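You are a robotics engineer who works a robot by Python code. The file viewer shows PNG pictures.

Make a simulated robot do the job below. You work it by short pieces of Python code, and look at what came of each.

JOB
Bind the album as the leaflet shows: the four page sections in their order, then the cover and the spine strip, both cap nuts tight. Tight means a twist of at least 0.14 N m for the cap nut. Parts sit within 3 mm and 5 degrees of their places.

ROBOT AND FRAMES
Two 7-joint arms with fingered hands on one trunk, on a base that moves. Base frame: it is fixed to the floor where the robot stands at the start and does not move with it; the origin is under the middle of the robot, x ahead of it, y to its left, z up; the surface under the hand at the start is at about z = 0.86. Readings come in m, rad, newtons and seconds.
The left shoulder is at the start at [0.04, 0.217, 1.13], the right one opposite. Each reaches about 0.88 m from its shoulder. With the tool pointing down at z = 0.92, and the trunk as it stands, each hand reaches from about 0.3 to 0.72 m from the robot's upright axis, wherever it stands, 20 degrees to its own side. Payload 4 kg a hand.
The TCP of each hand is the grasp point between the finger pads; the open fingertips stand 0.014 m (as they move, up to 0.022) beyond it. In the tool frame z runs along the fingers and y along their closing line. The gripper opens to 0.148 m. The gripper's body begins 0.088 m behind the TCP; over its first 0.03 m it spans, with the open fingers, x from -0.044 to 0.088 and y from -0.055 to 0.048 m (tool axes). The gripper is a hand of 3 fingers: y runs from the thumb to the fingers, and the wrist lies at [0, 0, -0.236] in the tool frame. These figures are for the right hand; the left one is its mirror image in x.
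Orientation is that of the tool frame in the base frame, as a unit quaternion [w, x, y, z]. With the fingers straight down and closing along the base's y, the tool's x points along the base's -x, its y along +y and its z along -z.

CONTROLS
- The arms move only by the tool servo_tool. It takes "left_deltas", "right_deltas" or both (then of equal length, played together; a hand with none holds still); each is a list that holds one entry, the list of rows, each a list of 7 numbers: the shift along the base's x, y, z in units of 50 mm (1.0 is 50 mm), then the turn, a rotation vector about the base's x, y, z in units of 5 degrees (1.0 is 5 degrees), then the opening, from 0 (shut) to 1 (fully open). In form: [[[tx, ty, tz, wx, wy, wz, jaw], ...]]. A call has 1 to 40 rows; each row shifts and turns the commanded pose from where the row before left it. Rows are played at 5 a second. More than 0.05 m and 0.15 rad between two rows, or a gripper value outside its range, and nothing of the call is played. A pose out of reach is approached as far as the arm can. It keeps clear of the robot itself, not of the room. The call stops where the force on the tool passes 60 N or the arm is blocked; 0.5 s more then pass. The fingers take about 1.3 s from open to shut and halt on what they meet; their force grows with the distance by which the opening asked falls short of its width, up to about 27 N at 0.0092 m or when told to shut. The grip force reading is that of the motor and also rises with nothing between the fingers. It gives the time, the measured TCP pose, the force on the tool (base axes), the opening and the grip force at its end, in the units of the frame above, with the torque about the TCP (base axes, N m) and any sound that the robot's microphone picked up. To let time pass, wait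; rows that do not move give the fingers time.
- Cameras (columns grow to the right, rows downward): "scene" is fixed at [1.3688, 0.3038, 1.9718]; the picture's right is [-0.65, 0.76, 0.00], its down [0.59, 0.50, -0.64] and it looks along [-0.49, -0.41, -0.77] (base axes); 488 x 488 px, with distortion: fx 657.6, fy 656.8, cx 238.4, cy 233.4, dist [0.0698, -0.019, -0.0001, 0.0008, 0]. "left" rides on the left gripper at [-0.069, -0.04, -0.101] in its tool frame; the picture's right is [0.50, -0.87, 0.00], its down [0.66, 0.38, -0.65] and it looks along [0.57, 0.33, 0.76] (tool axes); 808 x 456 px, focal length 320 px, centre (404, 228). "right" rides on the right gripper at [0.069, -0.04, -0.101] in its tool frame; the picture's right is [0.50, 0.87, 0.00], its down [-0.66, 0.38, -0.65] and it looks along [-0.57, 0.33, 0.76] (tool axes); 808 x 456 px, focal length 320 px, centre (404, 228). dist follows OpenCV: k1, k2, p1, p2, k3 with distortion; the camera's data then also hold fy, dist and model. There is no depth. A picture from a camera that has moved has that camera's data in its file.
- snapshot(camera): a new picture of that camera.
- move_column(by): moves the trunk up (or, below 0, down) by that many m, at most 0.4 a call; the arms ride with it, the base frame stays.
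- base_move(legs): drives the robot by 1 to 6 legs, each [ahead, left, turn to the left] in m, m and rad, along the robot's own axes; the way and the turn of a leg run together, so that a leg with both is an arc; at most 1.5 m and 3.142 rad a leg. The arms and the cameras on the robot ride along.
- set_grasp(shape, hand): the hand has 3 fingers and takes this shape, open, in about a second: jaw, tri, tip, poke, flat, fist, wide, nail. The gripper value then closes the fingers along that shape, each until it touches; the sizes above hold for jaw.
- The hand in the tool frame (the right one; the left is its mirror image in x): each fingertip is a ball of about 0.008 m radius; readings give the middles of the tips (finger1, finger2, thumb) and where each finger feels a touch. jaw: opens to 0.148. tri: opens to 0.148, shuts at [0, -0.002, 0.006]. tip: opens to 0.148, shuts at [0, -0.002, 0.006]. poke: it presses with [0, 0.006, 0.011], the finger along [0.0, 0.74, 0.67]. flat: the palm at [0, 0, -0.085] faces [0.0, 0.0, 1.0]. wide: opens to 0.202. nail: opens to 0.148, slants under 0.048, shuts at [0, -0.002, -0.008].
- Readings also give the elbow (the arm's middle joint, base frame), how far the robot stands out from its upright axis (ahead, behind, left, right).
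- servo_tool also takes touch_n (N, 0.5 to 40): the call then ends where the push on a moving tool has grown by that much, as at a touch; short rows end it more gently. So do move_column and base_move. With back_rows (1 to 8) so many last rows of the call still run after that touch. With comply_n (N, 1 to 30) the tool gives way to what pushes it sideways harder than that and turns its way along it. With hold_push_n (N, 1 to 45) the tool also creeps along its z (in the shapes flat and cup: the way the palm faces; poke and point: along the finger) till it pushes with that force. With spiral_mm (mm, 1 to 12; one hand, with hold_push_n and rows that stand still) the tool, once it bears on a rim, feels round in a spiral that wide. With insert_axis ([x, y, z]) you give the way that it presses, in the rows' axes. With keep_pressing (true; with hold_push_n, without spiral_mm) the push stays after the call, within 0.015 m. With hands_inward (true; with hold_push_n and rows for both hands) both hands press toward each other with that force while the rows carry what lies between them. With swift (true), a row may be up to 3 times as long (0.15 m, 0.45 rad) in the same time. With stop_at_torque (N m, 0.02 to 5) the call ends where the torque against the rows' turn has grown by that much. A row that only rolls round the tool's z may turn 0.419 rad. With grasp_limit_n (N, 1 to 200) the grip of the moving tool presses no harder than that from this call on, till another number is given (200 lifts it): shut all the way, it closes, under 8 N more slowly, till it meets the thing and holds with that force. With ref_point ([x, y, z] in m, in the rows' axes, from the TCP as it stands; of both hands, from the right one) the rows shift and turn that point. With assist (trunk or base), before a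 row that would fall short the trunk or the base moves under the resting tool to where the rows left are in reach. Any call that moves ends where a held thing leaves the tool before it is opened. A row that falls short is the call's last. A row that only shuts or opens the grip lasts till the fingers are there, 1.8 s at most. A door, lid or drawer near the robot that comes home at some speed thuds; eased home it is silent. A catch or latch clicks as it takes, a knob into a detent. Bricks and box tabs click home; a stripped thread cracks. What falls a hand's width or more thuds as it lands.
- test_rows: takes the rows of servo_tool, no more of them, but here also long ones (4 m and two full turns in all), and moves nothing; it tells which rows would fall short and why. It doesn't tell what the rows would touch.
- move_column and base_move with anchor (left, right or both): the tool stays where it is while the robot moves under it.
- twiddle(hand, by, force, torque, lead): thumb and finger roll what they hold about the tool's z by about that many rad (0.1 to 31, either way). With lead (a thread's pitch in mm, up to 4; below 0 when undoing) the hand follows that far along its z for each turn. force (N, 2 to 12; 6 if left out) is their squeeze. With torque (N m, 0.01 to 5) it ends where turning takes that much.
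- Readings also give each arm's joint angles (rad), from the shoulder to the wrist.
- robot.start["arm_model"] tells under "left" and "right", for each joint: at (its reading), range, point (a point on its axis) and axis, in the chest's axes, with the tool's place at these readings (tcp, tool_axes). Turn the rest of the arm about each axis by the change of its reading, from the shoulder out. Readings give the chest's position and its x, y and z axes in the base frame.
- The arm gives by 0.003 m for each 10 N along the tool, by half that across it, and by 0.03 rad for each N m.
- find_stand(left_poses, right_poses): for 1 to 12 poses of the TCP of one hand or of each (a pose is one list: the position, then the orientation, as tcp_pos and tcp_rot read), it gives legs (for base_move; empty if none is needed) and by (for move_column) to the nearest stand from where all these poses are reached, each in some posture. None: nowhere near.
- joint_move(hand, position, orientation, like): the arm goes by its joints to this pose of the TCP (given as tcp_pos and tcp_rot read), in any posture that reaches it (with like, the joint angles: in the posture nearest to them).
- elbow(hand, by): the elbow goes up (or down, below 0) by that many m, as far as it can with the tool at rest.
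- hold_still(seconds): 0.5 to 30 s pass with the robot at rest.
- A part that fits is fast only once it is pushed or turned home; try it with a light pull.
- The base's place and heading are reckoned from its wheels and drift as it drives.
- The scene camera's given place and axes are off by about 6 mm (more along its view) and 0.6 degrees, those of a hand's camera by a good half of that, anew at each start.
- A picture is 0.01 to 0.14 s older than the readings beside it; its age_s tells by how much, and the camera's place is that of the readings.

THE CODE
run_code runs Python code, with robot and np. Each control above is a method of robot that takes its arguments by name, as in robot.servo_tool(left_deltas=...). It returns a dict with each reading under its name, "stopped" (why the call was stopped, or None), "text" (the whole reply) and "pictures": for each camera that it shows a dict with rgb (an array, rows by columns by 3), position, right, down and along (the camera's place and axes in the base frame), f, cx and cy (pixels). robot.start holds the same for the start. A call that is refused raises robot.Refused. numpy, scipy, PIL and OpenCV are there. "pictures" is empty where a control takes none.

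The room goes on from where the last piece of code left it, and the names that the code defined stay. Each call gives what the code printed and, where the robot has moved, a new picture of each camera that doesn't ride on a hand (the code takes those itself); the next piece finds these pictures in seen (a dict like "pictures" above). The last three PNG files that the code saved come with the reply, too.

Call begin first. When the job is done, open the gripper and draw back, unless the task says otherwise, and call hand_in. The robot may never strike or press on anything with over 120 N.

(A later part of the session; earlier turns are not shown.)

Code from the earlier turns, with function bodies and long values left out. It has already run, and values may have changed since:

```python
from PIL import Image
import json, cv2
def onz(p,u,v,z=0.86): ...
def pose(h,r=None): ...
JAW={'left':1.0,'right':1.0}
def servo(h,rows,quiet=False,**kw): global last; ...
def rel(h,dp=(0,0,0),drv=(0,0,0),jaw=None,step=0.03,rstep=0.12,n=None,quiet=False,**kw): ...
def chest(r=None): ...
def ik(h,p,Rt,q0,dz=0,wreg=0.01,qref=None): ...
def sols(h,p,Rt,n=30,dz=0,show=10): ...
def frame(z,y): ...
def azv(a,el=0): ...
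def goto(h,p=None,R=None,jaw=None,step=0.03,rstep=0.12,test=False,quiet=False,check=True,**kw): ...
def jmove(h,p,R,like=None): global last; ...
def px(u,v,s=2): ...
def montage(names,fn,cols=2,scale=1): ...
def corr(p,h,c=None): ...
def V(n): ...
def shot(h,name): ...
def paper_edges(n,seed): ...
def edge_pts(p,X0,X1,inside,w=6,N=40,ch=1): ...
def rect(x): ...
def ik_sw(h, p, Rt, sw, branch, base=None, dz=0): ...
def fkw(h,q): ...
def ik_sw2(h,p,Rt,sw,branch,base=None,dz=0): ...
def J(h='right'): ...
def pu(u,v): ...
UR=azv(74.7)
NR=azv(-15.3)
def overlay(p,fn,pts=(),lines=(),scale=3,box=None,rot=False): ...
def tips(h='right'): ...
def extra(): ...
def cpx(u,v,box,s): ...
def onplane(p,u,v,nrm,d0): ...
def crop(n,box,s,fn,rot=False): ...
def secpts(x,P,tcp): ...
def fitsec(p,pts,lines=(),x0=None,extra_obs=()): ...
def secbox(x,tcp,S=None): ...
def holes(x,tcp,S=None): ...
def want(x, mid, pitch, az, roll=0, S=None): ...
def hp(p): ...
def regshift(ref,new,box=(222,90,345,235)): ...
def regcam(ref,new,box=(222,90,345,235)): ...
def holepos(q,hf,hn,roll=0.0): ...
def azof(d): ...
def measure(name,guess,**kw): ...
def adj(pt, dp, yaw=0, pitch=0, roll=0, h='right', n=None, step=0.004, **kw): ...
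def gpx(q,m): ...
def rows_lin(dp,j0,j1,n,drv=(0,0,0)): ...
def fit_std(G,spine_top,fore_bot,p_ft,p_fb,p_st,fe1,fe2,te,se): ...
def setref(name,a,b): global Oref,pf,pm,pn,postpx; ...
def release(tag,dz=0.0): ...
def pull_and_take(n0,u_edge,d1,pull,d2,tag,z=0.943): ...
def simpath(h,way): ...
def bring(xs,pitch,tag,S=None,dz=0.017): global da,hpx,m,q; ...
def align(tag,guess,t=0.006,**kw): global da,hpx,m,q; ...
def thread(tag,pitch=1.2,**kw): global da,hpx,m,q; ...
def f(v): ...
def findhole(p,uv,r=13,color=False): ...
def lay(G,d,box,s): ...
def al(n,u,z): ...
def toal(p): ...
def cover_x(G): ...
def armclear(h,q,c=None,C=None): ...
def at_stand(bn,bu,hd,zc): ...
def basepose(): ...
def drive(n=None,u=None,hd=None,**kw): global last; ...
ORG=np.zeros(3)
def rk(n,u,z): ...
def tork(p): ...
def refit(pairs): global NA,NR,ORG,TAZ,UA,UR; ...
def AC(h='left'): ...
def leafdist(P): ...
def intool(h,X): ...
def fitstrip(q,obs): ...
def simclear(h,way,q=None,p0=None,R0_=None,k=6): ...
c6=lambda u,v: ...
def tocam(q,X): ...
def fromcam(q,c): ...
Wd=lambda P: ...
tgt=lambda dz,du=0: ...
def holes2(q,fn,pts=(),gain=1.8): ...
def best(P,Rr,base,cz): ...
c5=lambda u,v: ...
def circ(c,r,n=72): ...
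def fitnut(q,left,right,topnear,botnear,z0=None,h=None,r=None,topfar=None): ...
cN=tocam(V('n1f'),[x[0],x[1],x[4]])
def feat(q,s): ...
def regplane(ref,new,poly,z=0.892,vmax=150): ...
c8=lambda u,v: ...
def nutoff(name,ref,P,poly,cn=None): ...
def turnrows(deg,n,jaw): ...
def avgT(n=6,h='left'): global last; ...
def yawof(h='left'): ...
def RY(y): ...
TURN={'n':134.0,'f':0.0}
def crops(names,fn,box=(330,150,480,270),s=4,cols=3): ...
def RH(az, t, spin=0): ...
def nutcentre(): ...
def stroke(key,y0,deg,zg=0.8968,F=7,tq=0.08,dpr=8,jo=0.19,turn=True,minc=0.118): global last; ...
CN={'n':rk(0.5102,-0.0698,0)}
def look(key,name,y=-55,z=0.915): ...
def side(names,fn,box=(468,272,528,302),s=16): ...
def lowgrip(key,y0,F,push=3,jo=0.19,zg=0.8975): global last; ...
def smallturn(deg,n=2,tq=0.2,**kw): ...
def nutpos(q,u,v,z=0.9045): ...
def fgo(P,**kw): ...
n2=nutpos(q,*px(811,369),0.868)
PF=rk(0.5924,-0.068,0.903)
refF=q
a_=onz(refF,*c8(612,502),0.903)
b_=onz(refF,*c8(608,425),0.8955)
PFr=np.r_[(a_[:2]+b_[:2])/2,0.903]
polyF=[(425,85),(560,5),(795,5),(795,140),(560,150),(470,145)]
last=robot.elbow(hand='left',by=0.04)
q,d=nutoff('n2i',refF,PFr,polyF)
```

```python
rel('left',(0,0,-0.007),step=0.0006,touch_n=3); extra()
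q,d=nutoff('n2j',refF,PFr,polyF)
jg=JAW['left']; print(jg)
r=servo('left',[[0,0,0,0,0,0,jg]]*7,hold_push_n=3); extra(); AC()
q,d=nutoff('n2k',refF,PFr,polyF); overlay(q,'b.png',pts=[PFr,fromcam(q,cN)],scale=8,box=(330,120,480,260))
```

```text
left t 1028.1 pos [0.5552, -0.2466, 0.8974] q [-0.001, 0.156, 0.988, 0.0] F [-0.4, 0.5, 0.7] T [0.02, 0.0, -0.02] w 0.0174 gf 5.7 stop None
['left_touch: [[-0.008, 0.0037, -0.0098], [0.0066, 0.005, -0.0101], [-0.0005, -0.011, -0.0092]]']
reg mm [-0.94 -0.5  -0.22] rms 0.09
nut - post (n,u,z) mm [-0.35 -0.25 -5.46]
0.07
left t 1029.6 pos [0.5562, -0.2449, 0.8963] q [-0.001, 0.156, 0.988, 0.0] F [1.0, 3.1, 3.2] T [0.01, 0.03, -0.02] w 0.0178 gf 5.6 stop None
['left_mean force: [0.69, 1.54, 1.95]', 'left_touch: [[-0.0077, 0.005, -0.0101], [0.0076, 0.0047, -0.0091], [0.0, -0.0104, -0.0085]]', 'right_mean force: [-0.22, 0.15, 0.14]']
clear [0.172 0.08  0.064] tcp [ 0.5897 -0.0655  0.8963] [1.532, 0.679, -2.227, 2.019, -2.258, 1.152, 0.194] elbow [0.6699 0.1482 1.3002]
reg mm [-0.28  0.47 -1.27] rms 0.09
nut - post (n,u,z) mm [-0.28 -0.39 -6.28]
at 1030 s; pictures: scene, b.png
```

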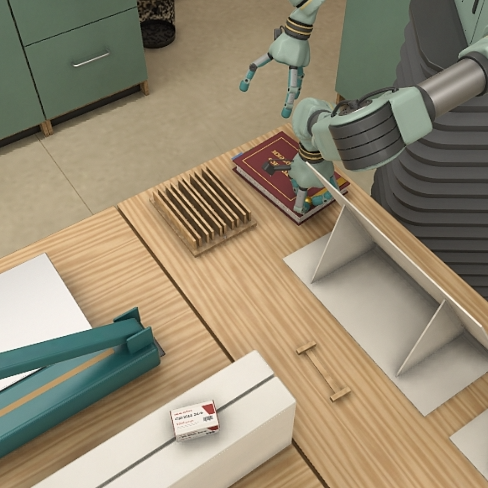

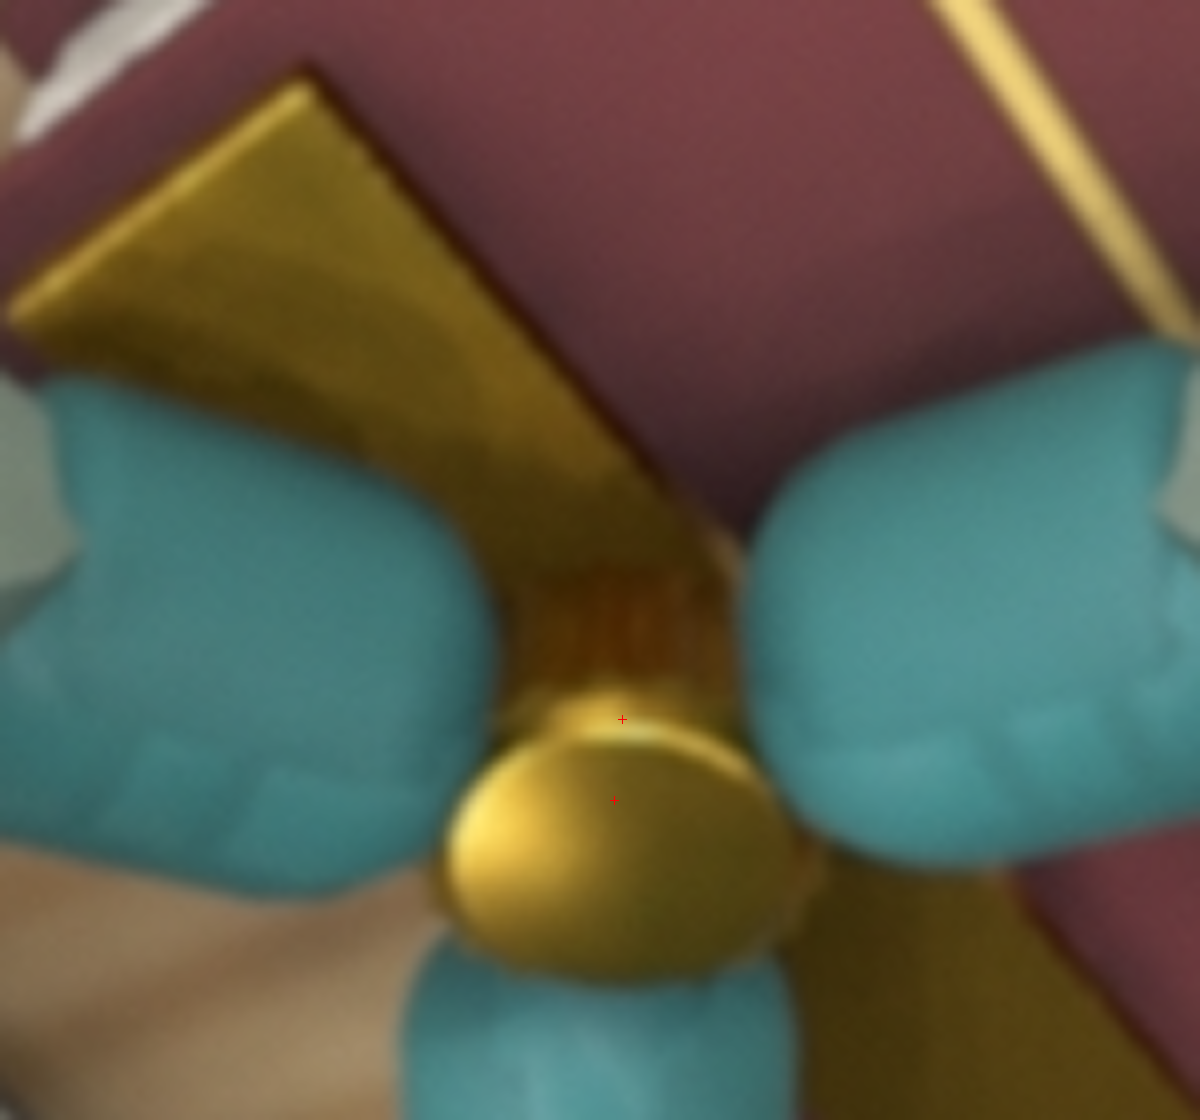

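```python
ya=yawof()
r=servo('left',turnrows(90,16,jg),hold_push_n=3,stop_at_torque=0.1); extra(); AC(); TURN['f']=ya-yawof(); print(TURN,nutcentre())
q=shot('left','n2l'); overlay(q,'b.png',scale=2)
```

```text
left t 1033.4 pos [0.5552, -0.2461, 0.8961] q [-0.002, 0.808, 0.589, -0.002] F [1.9, -1.9, 2.8] T [0.01, 0.05, 0.05] w 0.0178 gf 6.4 stop None
['left_touch: [[-0.0082, 0.0042, -0.0092], [0.0066, 0.0046, -0.0086], [0.0008, -0.0102, -0.0086]]']
clear [0.223 0.089 0.065] tcp [ 0.5891 -0.067   0.8961] [1.712, 0.525, -2.529, 2.014, -2.131, 0.84, -1.166] elbow [0.6664 0.0958 1.3488]
{'n': np.float64(1288.7854282400642), 'f': np.float64(89.87345436428923)} [-0.0008 -0.0015  0.    ]
at 1033 s; pictures: scene, b.png
```

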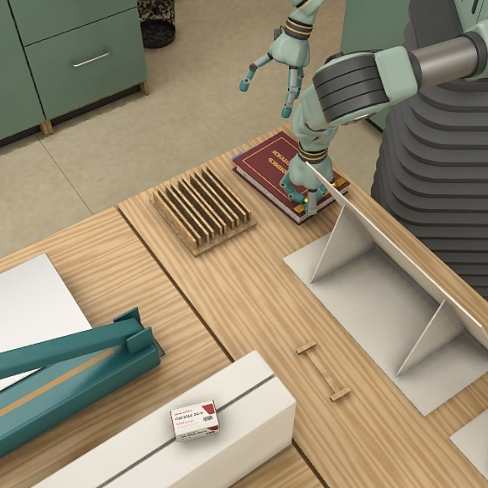

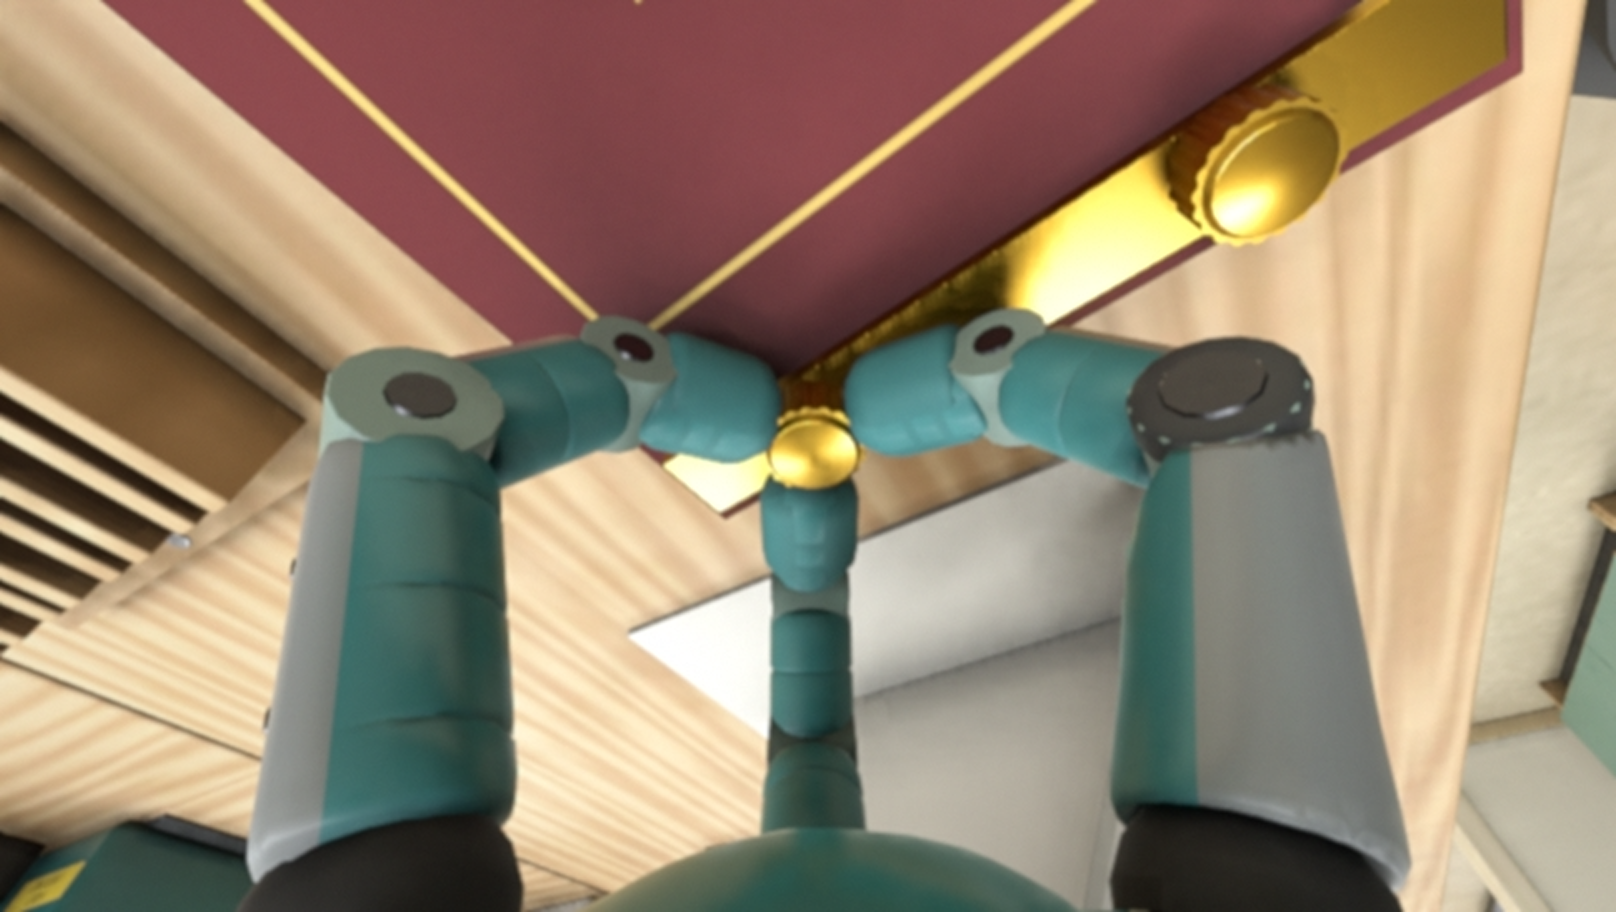

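```python
def track(key,w=1.0):
    c=nutcentre(); tp,Rr=pose('left')
    if c is None: return np.zeros(3)
    off=Rr.apply(c)*[1,1,0]; CN[key]=(1-w)*CN.get(key,0)+w*np.r_[(tp+off)[:2],0]; return off
def regrip(key,y0,F=7,jo=0.19,jc=0.07,minc=0.135,zs=0.8955,pre=0.0):
    global last
    if last['left_width']<0.026: servo('left',rows_lin((0,0,0),0.1,jo,3)+[[0,0,0,0,0,0,jo]],quiet=True)
    p0,_=pose('left')
    if p0[2]<zs+0.002: rel('left',(0,0,zs+0.003-p0[2]),n=1,quiet=True)
    goto('left',np.r_[CN[key][:2],max(zs+0.003,pose('left')[0][2])],RY(y0),rstep=0.14,step=0.006,quiet=True)
    if armclear('left',np.array(last['left_joint angles']))[0]<minc: last=robot.elbow(hand='left',by=0.04)
    goto('left',np.r_[CN[key][:2],zs+0.0025],RY(y0),step=0.003,quiet=True)
    rel('left',(0,0,-0.005),step=0.0008,touch_n=3,quiet=True)
    if pre: rel('left',(0,0,-pre),n=2,quiet=True)
    servo('left',rows_lin((0,0,0),jo,jc,3)+[[0,0,0,0,0,0,jc]]*4,grasp_limit_n=F,quiet=True)
    off=track(key,0.5)
    print('grip: off mm',np.round([off@NR*1e3,off@UR*1e3],1),'z',pose('left')[0][2],'F',last['left_mean force'],'gf',last['left_finger_force'],last.get('left_touch'),armclear('left',np.array(last['left_joint angles'])))
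    return off
def stroke(key,y0,deg,tq=0.07,dpr=7,**kw):
    off=regrip(key,y0,**kw); ya=yawof()
    r=servo('left',turnrows(deg,int(np.ceil(deg/dpr)),JAW['left']),stop_at_torque=tq,quiet=True,ref_point=[float(x) for x in off*0.8])
    done=ya-yawof(); TURN[key]+=done; track(key,0.6)
    print('  turned %.0f total %.0f'%(done,TURN[key]),'nut',tork(CN[key])[:2],'z',pose('left')[0][2],'F',r['left_force'],'T',r['left_wrist_torque'],'w',r['left_width'],'gf',r['left_finger_force'],r.get('left_touch'),'|',r['stopped'])
    return r
CN['f']=np.zeros(3); track('f'); CN['f']=0.5*CN['f']+0.5*rk(0.590,-0.0675,0); print(tork(CN['f']))
for i in range(3):
    r=stroke('f',-5,90); shot('left','fs%d'%i)
    if r['stopped']: break
crops(['n2l','fs0','fs1','fs2'],'b.png',s=5,cols=2)
```

```text
[ 0.5888 -0.0677  0.    ]
grip: off mm [ 0.  -0.2] z 0.8952 F [0.06, 0.08, 0.28] gf 7.1 [[-0.0089, 0.0044, -0.0097], [0.008, 0.0054, -0.0089], [0.0003, -0.0095, -0.0086]] [0.136 0.075 0.065]
  turned 90 total 180 nut [ 0.5892 -0.0674] z 0.8957 F [1.2, 1.9, 0.6] T [-0.04, 0.01, -0.02] w 0.0182 gf 5.7 [[-0.0064, 0.0046, -0.0092], [0.009, 0.0031, -0.0091], [-0.0003, -0.0106, -0.0083]] | None
grip: off mm [-1.6 -1.4] z 0.895 F [-0.86, -0.16, 0.92] gf 4.9 [[-0.0056, 0.0046, -0.0106], [0.009, 0.0049, -0.0089], [-0.0008, -0.0118, -0.0088]] [0.16  0.077 0.063]
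  turned 90 total 270 nut [ 0.589  -0.0677] z 0.8942 F [0.3, -1.6, 1.5] T [-0.01, 0.04, 0.03] w 0.018 gf 5.9 [[-0.0063, 0.0045, -0.0097], [0.0079, 0.006, -0.0097], [0.0004, -0.0121, -0.0066]] | None
grip: off mm [0.2 0.1] z 0.8945 F [0.52, 0.59, 0.85] gf 5.2 [[-0.0075, 0.0051, -0.0094], [0.0083, 0.0049, -0.0095], [-0.0003, -0.0093, -0.0087]] [0.155 0.076 0.065]
  turned 90 total 360 nut [ 0.5893 -0.067 ] z 0.8943 F [-0.6, 0.7, 1.1] T [0.0, -0.01, 0.01] w 0.0197 gf 5.2 [[-0.0083, 0.0034, -0.0103], [0.0086, 0.0058, -0.0106], [0.0012, -0.0098, -0.008]] | None
at 1073 s; pictures: scene, b.png
```

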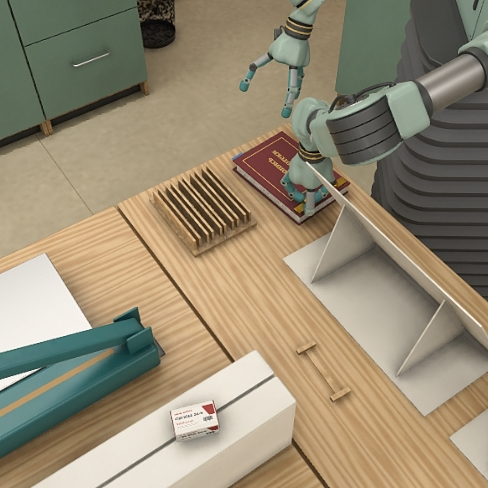

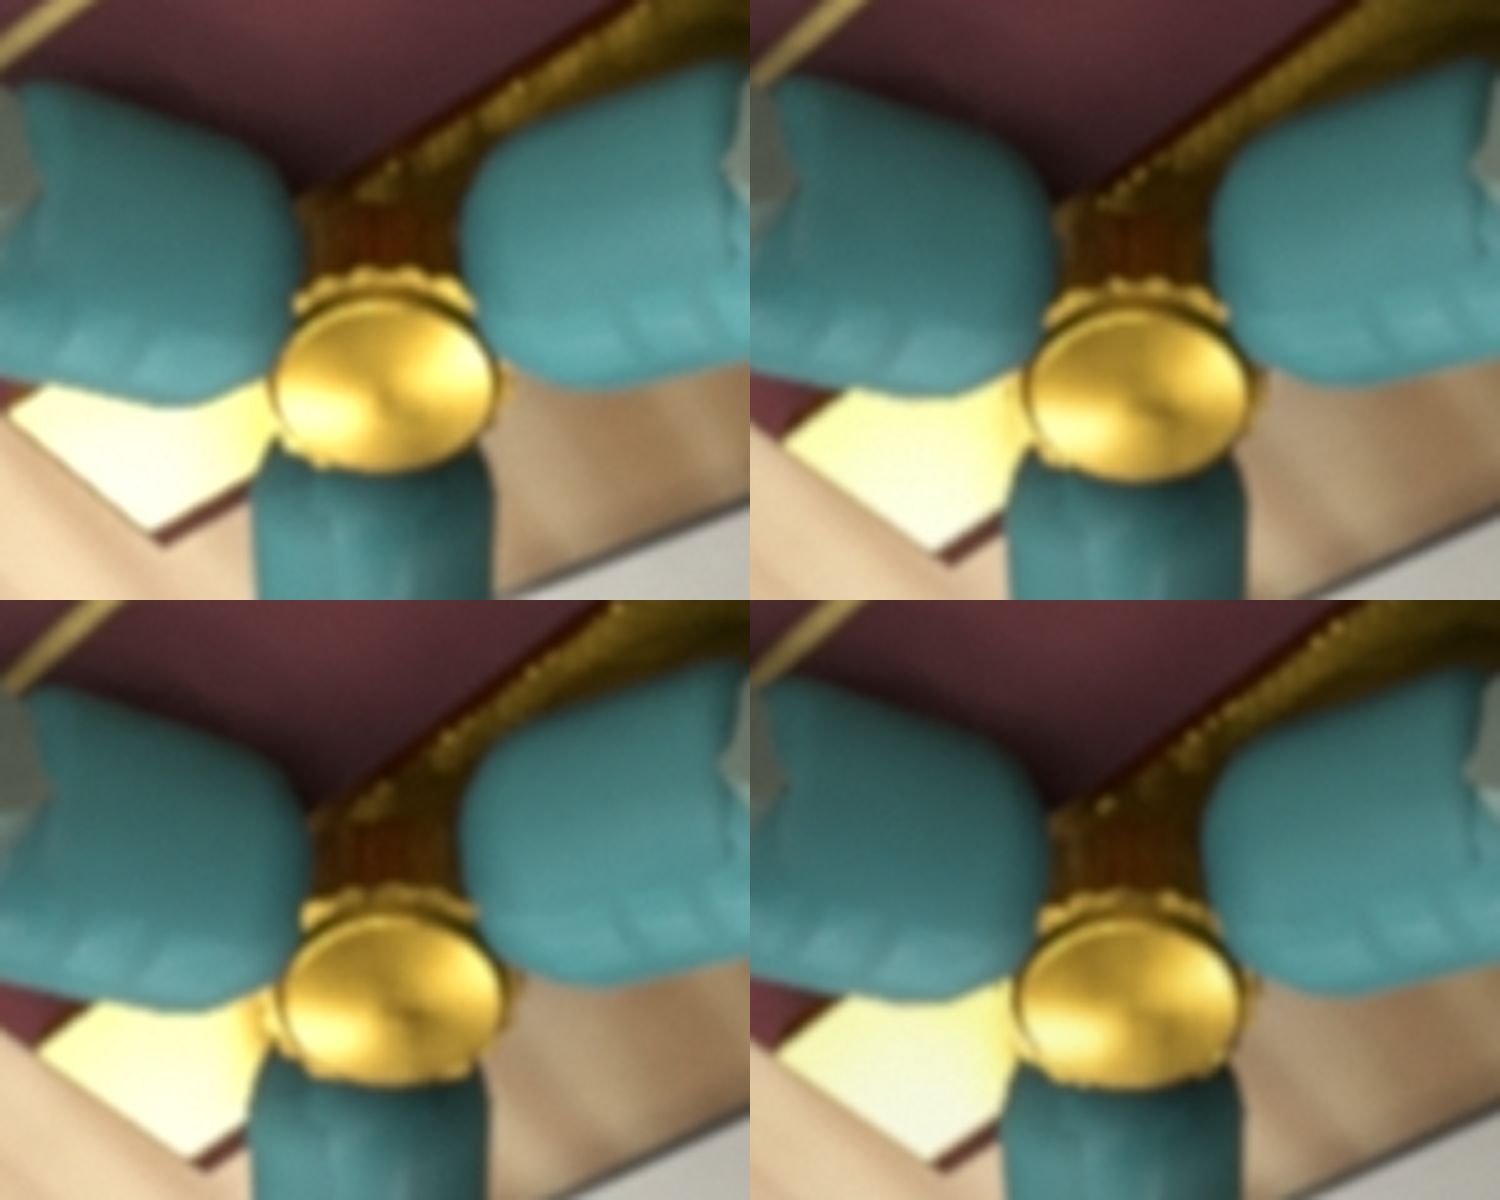

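```python
for i in range(7):
    r=stroke('f',-5,90); shot('left','fs%d'%i)
    if r['stopped']: break
crops(['fs%d'%k for k in range(max(0,i-3),i+1)],'b.png',s=5,cols=2)
```

```text
grip: off mm [-0.2 -1.7] z 0.8944 F [-0.23, -0.9, 0.91] gf 6.9 [[-0.0078, 0.0039, -0.01], [0.0075, 0.0048, -0.0104], [0.0012, -0.0115, -0.0094]] [0.162 0.077 0.063]
  turned 90 total 450 nut [ 0.5882 -0.068 ] z 0.8946 F [-0.6, -1.0, 2.2] T [0.01, 0.02, 0.06] w 0.0183 gf 7.1 [[-0.0078, 0.0041, -0.0099], [0.0067, 0.0045, -0.0104], [0.0012, -0.0127, -0.0067]] | None
grip: off mm [ 0.8 -0. ] z 0.8949 F [0.91, 0.58, 0.69] gf 5.8 [[-0.0095, 0.0052, -0.009], [0.0071, 0.0053, -0.0105], [0.0009, -0.0084, -0.0102]] [0.158 0.078 0.065]
  turned 90 total 541 nut [ 0.5888 -0.0677] z 0.8945 F [1.7, -1.4, 1.1] T [-0.01, 0.02, 0.01] w 0.0184 gf 7.3 [[-0.0095, 0.0047, -0.0083], [0.0075, 0.0061, -0.01], [0.0009, -0.009, -0.0098]] | None
grip: off mm [-0.2 -1.4] z 0.8965 F [-0.44, -0.12, 1.11] gf 5.3 [[-0.0076, 0.0036, -0.0111], [0.0074, 0.0051, -0.0104], [0.0013, -0.0108, -0.0092]] [0.15  0.076 0.063]
  turned 90 total 630 nut [ 0.5888 -0.0669] z 0.8947 F [0.7, -0.1, 0.2] T [0.01, 0.02, 0.03] w 0.0186 gf 5.3 [[-0.0077, 0.0045, -0.0098], [0.0075, 0.0041, -0.0086], [0.0002, -0.0106, -0.0083]] | None
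grip: off mm [-1.  -0.6] z 0.8952 F [-0.25, 0.46, 0.37] gf 5.1 [[-0.0071, 0.0043, -0.0103], [0.0093, 0.005, -0.0099], [0.0004, -0.01, -0.0093]] [0.153 0.077 0.064]
  turned 90 total 720 nut [ 0.5884 -0.0672] z 0.8949 F [0.8, -1.3, -0.2] T [0.02, 0.0, 0.04] w 0.019 gf 4.9 [[-0.008, 0.0036, -0.0101], [0.0077, 0.0055, -0.0102], [-0.0003, -0.0099, -0.0093]] | None
grip: off mm [-0.3 -1.1] z 0.8952 F [0.15, -0.02, 0.84] gf 4.7 [[-0.0083, 0.0054, -0.0103], [0.0066, 0.0056, -0.0089], [-0.0002, -0.0105, -0.0089]] [0.156 0.079 0.062]
  turned 90 total 810 nut [ 0.5885 -0.0673] z 0.8952 F [0.9, 0.5, -0.5] T [-0.01, -0.01, -0.01] w 0.018 gf 5.0 [[-0.0086, 0.0045, -0.0098], [0.0087, 0.0059, -0.0086], [0.0011, -0.0099, -0.0088]] | None
grip: off mm [ 0.8 -0.1] z 0.8949 F [0.31, 0.02, 0.15] gf 4.9 [[-0.0091, 0.0041, -0.0092], [0.0067, 0.0048, -0.0087], [0.001, -0.0093, -0.0088]] [0.149 0.076 0.064]
  turned 90 total 900 nut [ 0.5891 -0.0668] z 0.8951 F [-1.1, 0.0, 0.6] T [0.03, -0.01, 0.02] w 0.0184 gf 4.9 [[-0.0093, 0.0039, -0.0094], [0.0064, 0.0047, -0.0104], [0.0005, -0.011, -0.0076]] | None
grip: off mm [ 0.8 -0.7] z 0.8935 F [0.47, 0.32, 0.31] gf 5.5 [[-0.0095, 0.0045, -0.0091], [0.0069, 0.0053, -0.0106], [0.0, -0.0098, -0.0087]] [0.149 0.076 0.063]
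  turned 90 total 990 nut [ 0.5888 -0.0668] z 0.8941 F [0.9, -0.6, -0.7] T [0.0, 0.02, 0.01] w 0.019 gf 4.9 [[-0.009, 0.0048, -0.009], [0.0067, 0.0039, -0.0099], [-0.0007, -0.0109, -0.0096]] | None
at 1171 s; pictures: scene, b.png
```

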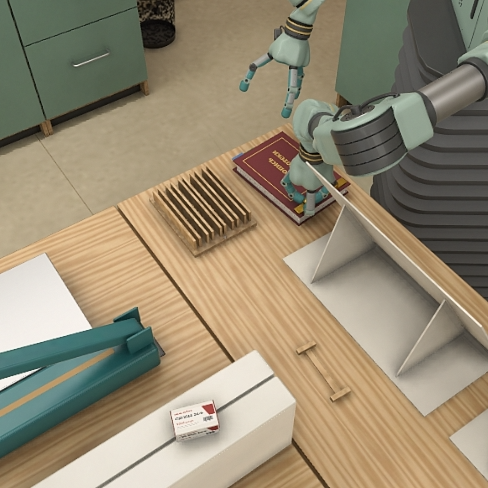

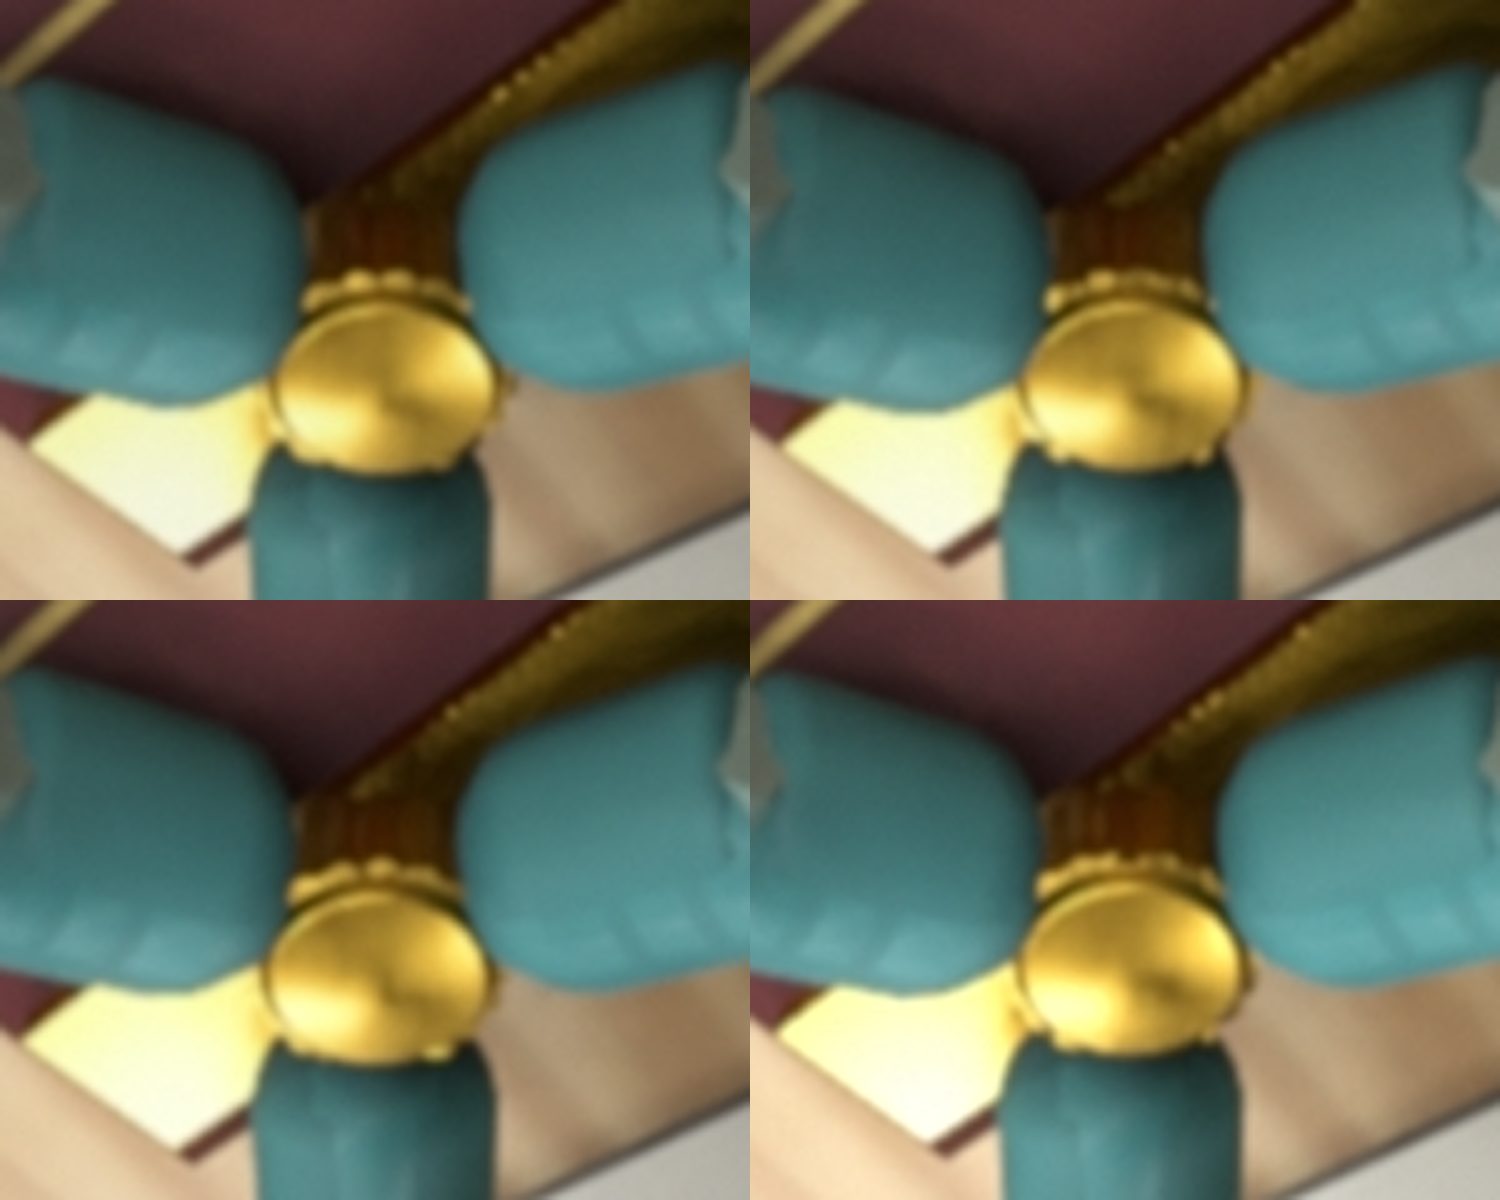

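```python
servo('left',rows_lin((0,0,0),0.07,0.2,3)+[[0,0,0,0,0,0,0.2]],quiet=True)
rel('left',(0,0,0.035),step=0.007,quiet=True)
Ro=RH(96.5,40,0); co=Ro.apply([0.069,-0.04,-0.101])
def camgo(P,R_,**kw): return goto('right',np.array(P)-R_.apply([0.069,-0.04,-0.101]),R_,**kw)
print([tork(ORG+Ro.apply(t)) for t in last['right_fingertips']],tork(ORG+co))
camgo(rk(0.50,-0.48,1.02),Ro,jaw=1.0,step=0.02)
camgo(rk(0.518,-0.46,0.935),Ro,step=0.012,touch_n=5); print([tork(t) for t in tips('right')])
qr=shot('right','sq1'); overlay(qr,'a.png',scale=2,rot=True)
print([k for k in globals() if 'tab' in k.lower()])
```

```text
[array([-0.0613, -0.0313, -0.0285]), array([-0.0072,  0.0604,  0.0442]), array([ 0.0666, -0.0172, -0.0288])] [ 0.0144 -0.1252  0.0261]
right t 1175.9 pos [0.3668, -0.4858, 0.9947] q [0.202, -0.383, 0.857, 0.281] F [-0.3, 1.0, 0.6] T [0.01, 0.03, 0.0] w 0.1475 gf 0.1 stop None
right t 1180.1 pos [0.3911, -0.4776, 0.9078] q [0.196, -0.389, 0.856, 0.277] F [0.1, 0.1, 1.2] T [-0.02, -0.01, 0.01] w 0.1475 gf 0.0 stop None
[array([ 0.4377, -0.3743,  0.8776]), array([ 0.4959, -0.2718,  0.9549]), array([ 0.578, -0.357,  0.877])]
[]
at 1180 s; pictures: scene, a.png
```

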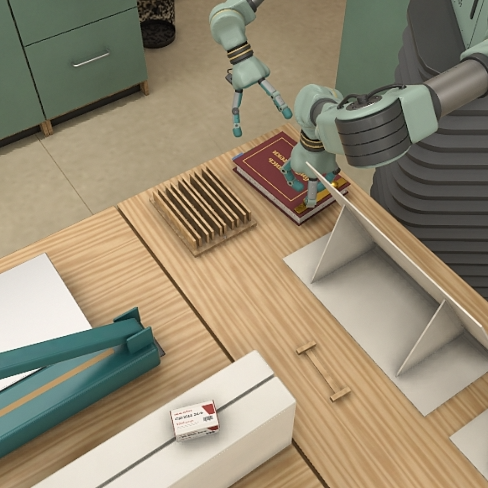

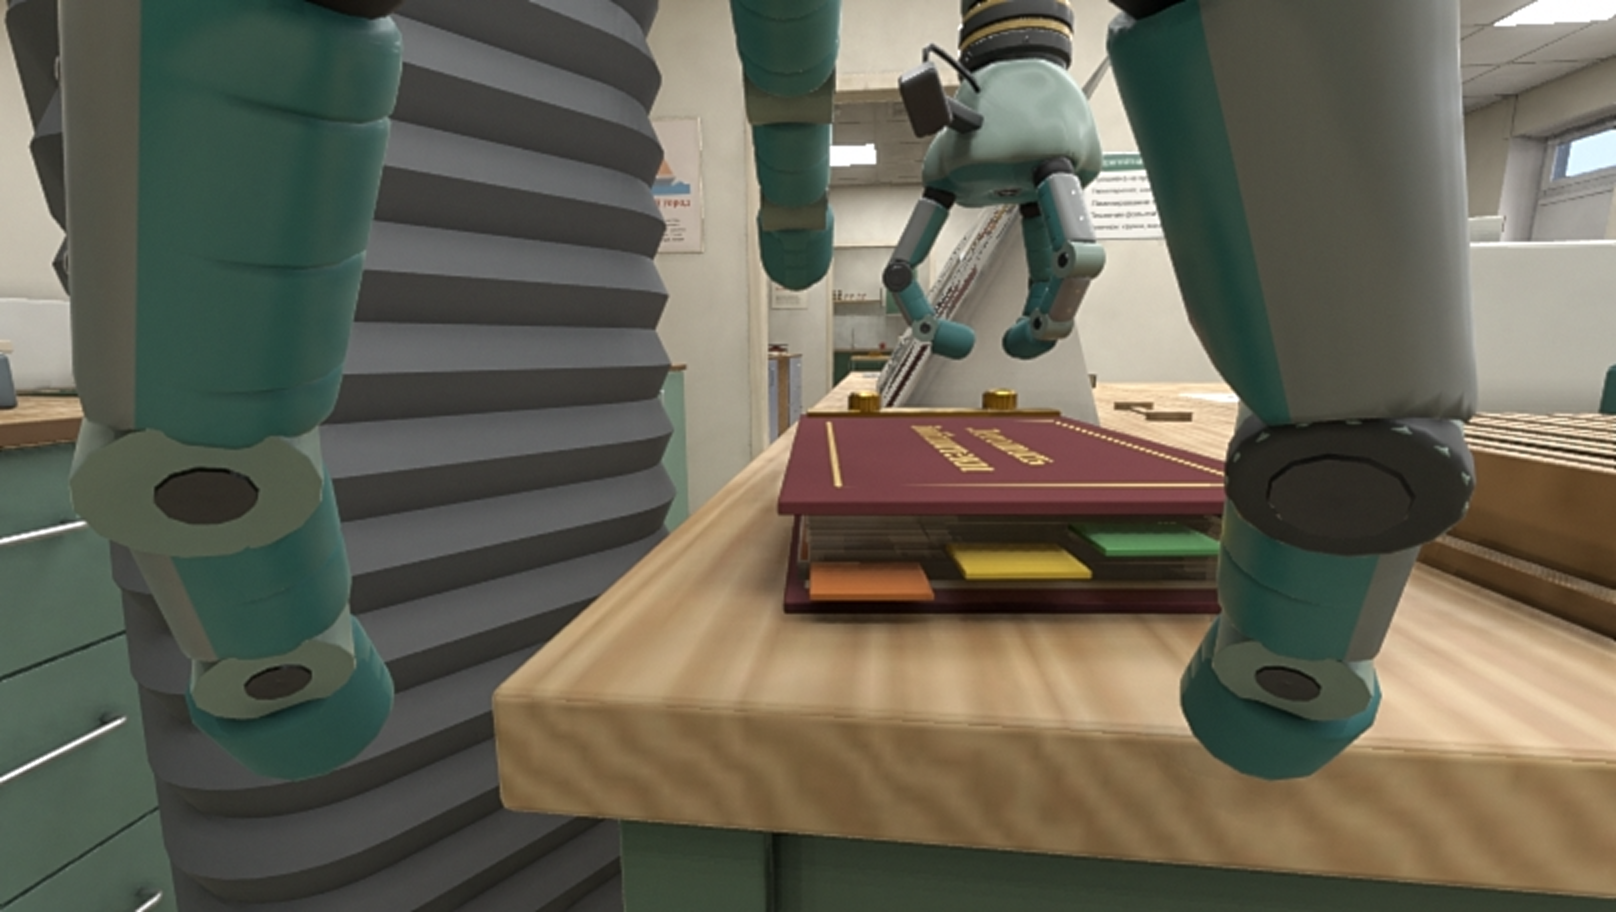

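```python
def zoomrot(q,box,s,fn,gain=1.5):
    x0,y0,x1,y1=box; im=q['rgb'][::-1,::-1][y0:y1,x0:x1].astype(float)/255
    Image.fromarray(cv2.resize((im**(1/gain)*255).astype(np.uint8),None,fx=s,fy=s,interpolation=cv2.INTER_CUBIC)).save(fn)
def rpx(u,v,box,s): return 807-((u+0.5)/s-0.5+box[0]),455-((v+0.5)/s-0.5+box[1])
B1=(380,240,480,315); zoomrot(qr,B1,14,'a.png')
camgo(rk(0.60,-0.455,0.94),Ro,step=0.012,touch_n=5); print([tork(t) for t in tips('right')])
q2=shot('right','sq2'); overlay(q2,'c.png',scale=2,rot=True)
```

```text
right t 1184.5 pos [0.4731, -0.4956, 0.9137] q [0.2, -0.384, 0.858, 0.277] F [-0.8, -1.4, -0.1] T [-0.03, 0.0, -0.01] w 0.1475 gf 0.1 stop None
[array([ 0.5208, -0.3651,  0.8832]), array([ 0.5802, -0.2637,  0.9611]), array([ 0.6613, -0.3495,  0.883 ])]
at 1184 s; pictures: scene, a.png, c.png
```

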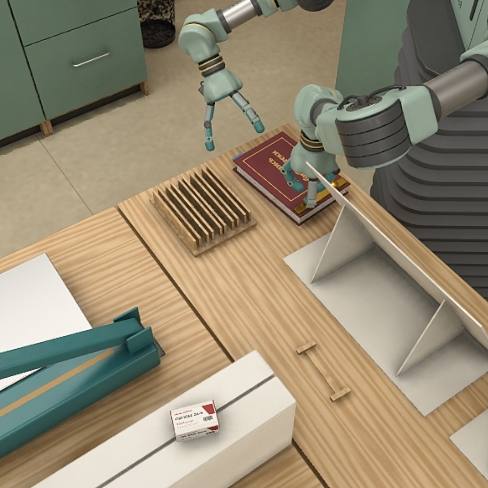

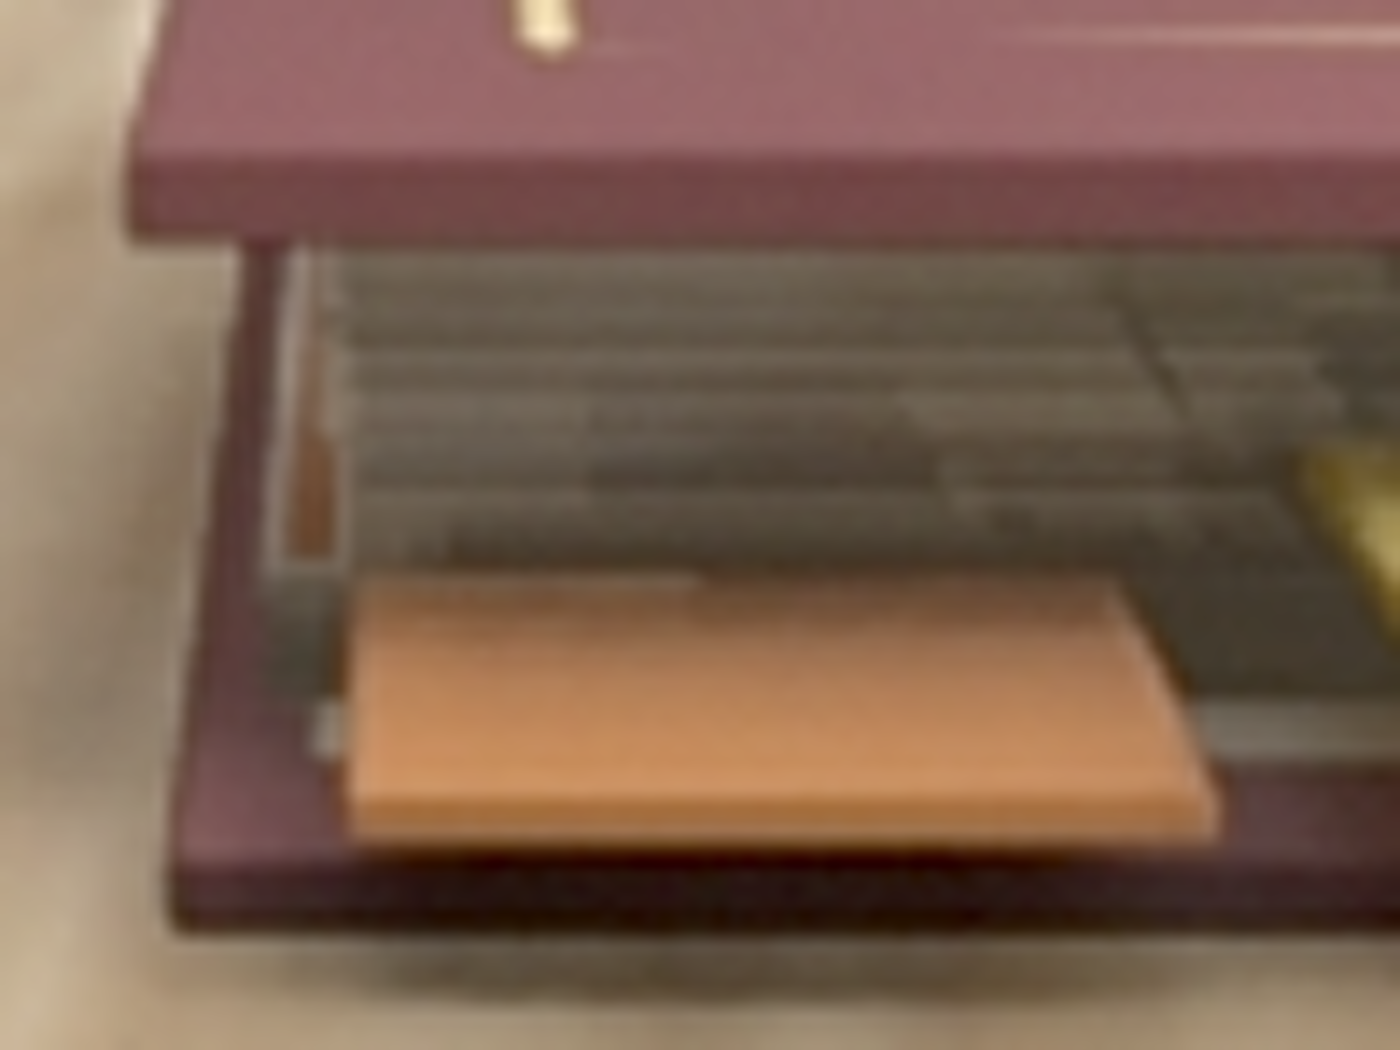

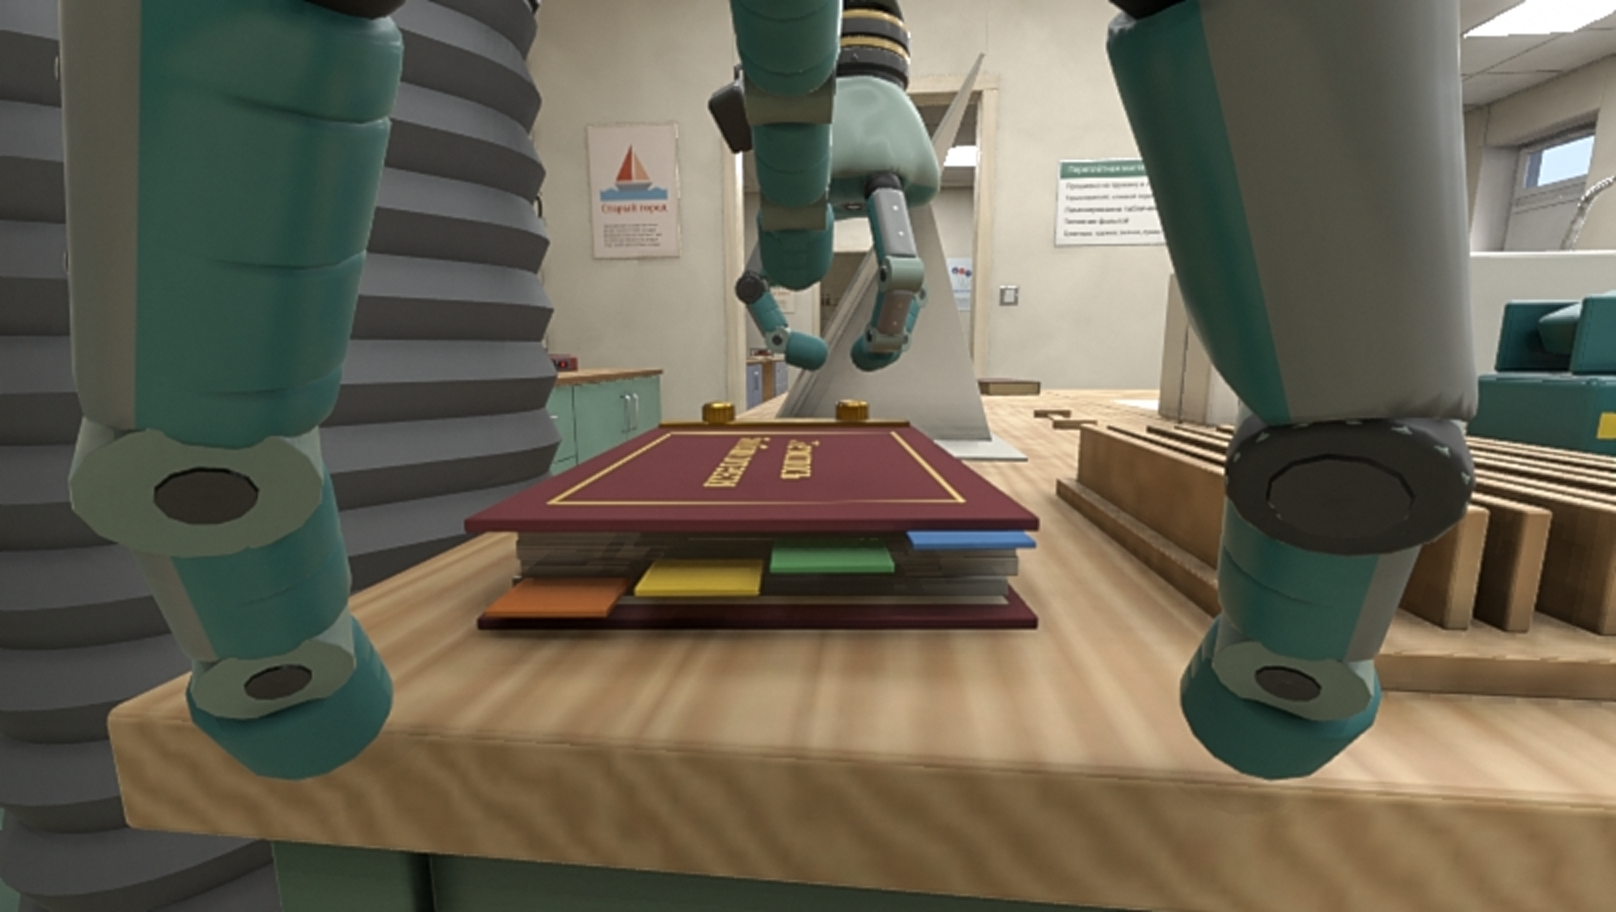

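```python
def stroke2(key,y0,deg,name,tq=0.06,dpr=6,**kw):
    off=regrip(key,y0,**kw); ya=yawof(); shot('left',name+'a')
    r=servo('left',turnrows(deg,int(np.ceil(deg/dpr)),JAW['left']),stop_at_torque=tq,quiet=True,ref_point=[float(x) for x in off*0.8])
    done=ya-yawof(); TURN[key]+=done; track(key,0.6); shot('left',name+'b')
    print('  turned %.0f total %.0f'%(done,TURN[key]),'nut',tork(CN[key])[:2],'z',pose('left')[0][2],'w',r['left_width'],'gf',r['left_finger_force'],r.get('left_touch'),r['left_fingertips'],'|',r['stopped'])
    T=avgT(4); return r,T
for i in range(3):
    r,T=stroke2('f',-5,90,'fs%d'%i,F=8,jc=0.05)
    if r['stopped'] or T[2]>0.04: break
crops(['fs%d%s'%(k,s) for k in range(max(0,i-1),i+1) for s in 'ab'],'b.png',s=5,cols=2)
```

```text
grip: off mm [1.7 0.4] z 0.8943 F [1.77, 0.61, 0.81] gf 7.5 [[-0.01, 0.0058, -0.0101], [0.0065, 0.0052, -0.0109], [-0.0011, -0.0093, -0.01]] [0.148 0.076 0.065]
  turned 90 total 1080 nut [ 0.5896 -0.0664] z 0.8955 w 0.0186 gf 5.0 [[-0.0092, 0.0049, -0.0102], [0.0086, 0.0048, -0.0097], [0.0013, -0.0088, -0.0103]] [[-0.0137, 0.0082, -0.0094], [0.0132, 0.0083, -0.0096], [0.0002, -0.0147, -0.0106]] | None
T [-0.003 -0.008  0.005] +- [0.013 0.009 0.008] F [-1.08  0.45  1.82]
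grip: off mm [-1.1 -1.8] z 0.896 F [-0.55, -0.63, 1.26] gf 5.8 [[-0.0066, 0.0034, -0.0097], [0.0082, 0.005, -0.0107], [-0.0003, -0.0111, -0.0092]] [0.147 0.076 0.063]
  turned 90 total 1170 nut [ 0.5893 -0.0667] z 0.8958 w 0.0176 gf 5.0 [[-0.0063, 0.0039, -0.0086], [0.0094, 0.0034, -0.0089], [0.0015, -0.0108, -0.0088]] [[-0.0118, 0.0084, -0.0108], [0.0135, 0.0066, -0.0089], [0.0006, -0.0175, -0.0092]] | None
T [-0.012 -0.005  0.01 ] +- [0.006 0.006 0.007] F [-1.88  0.3   0.18]
grip: off mm [-0.8 -0.3] z 0.8958 F [-0.8, 0.85, 0.56] gf 5.5 [[-0.0079, 0.0037, -0.009], [0.0084, 0.0052, -0.0089], [0.0011, -0.01, -0.0085]] [0.145 0.074 0.063]
  turned 90 total 1260 nut [ 0.5899 -0.0668] z 0.895 w 0.0182 gf 5.7 [[-0.0078, 0.0044, -0.0089], [0.008, 0.0049, -0.0088], [0.0004, -0.01, -0.0091]] [[-0.0123, 0.008, -0.0099], [0.0145, 0.0079, -0.0093], [-0.0004, -0.0161, -0.0092]] | None
T [0.008 0.015 0.025] +- [0.01  0.01  0.006] F [ 0.32 -0.25  0.42]
at 1233 s; pictures: scene, b.png
```

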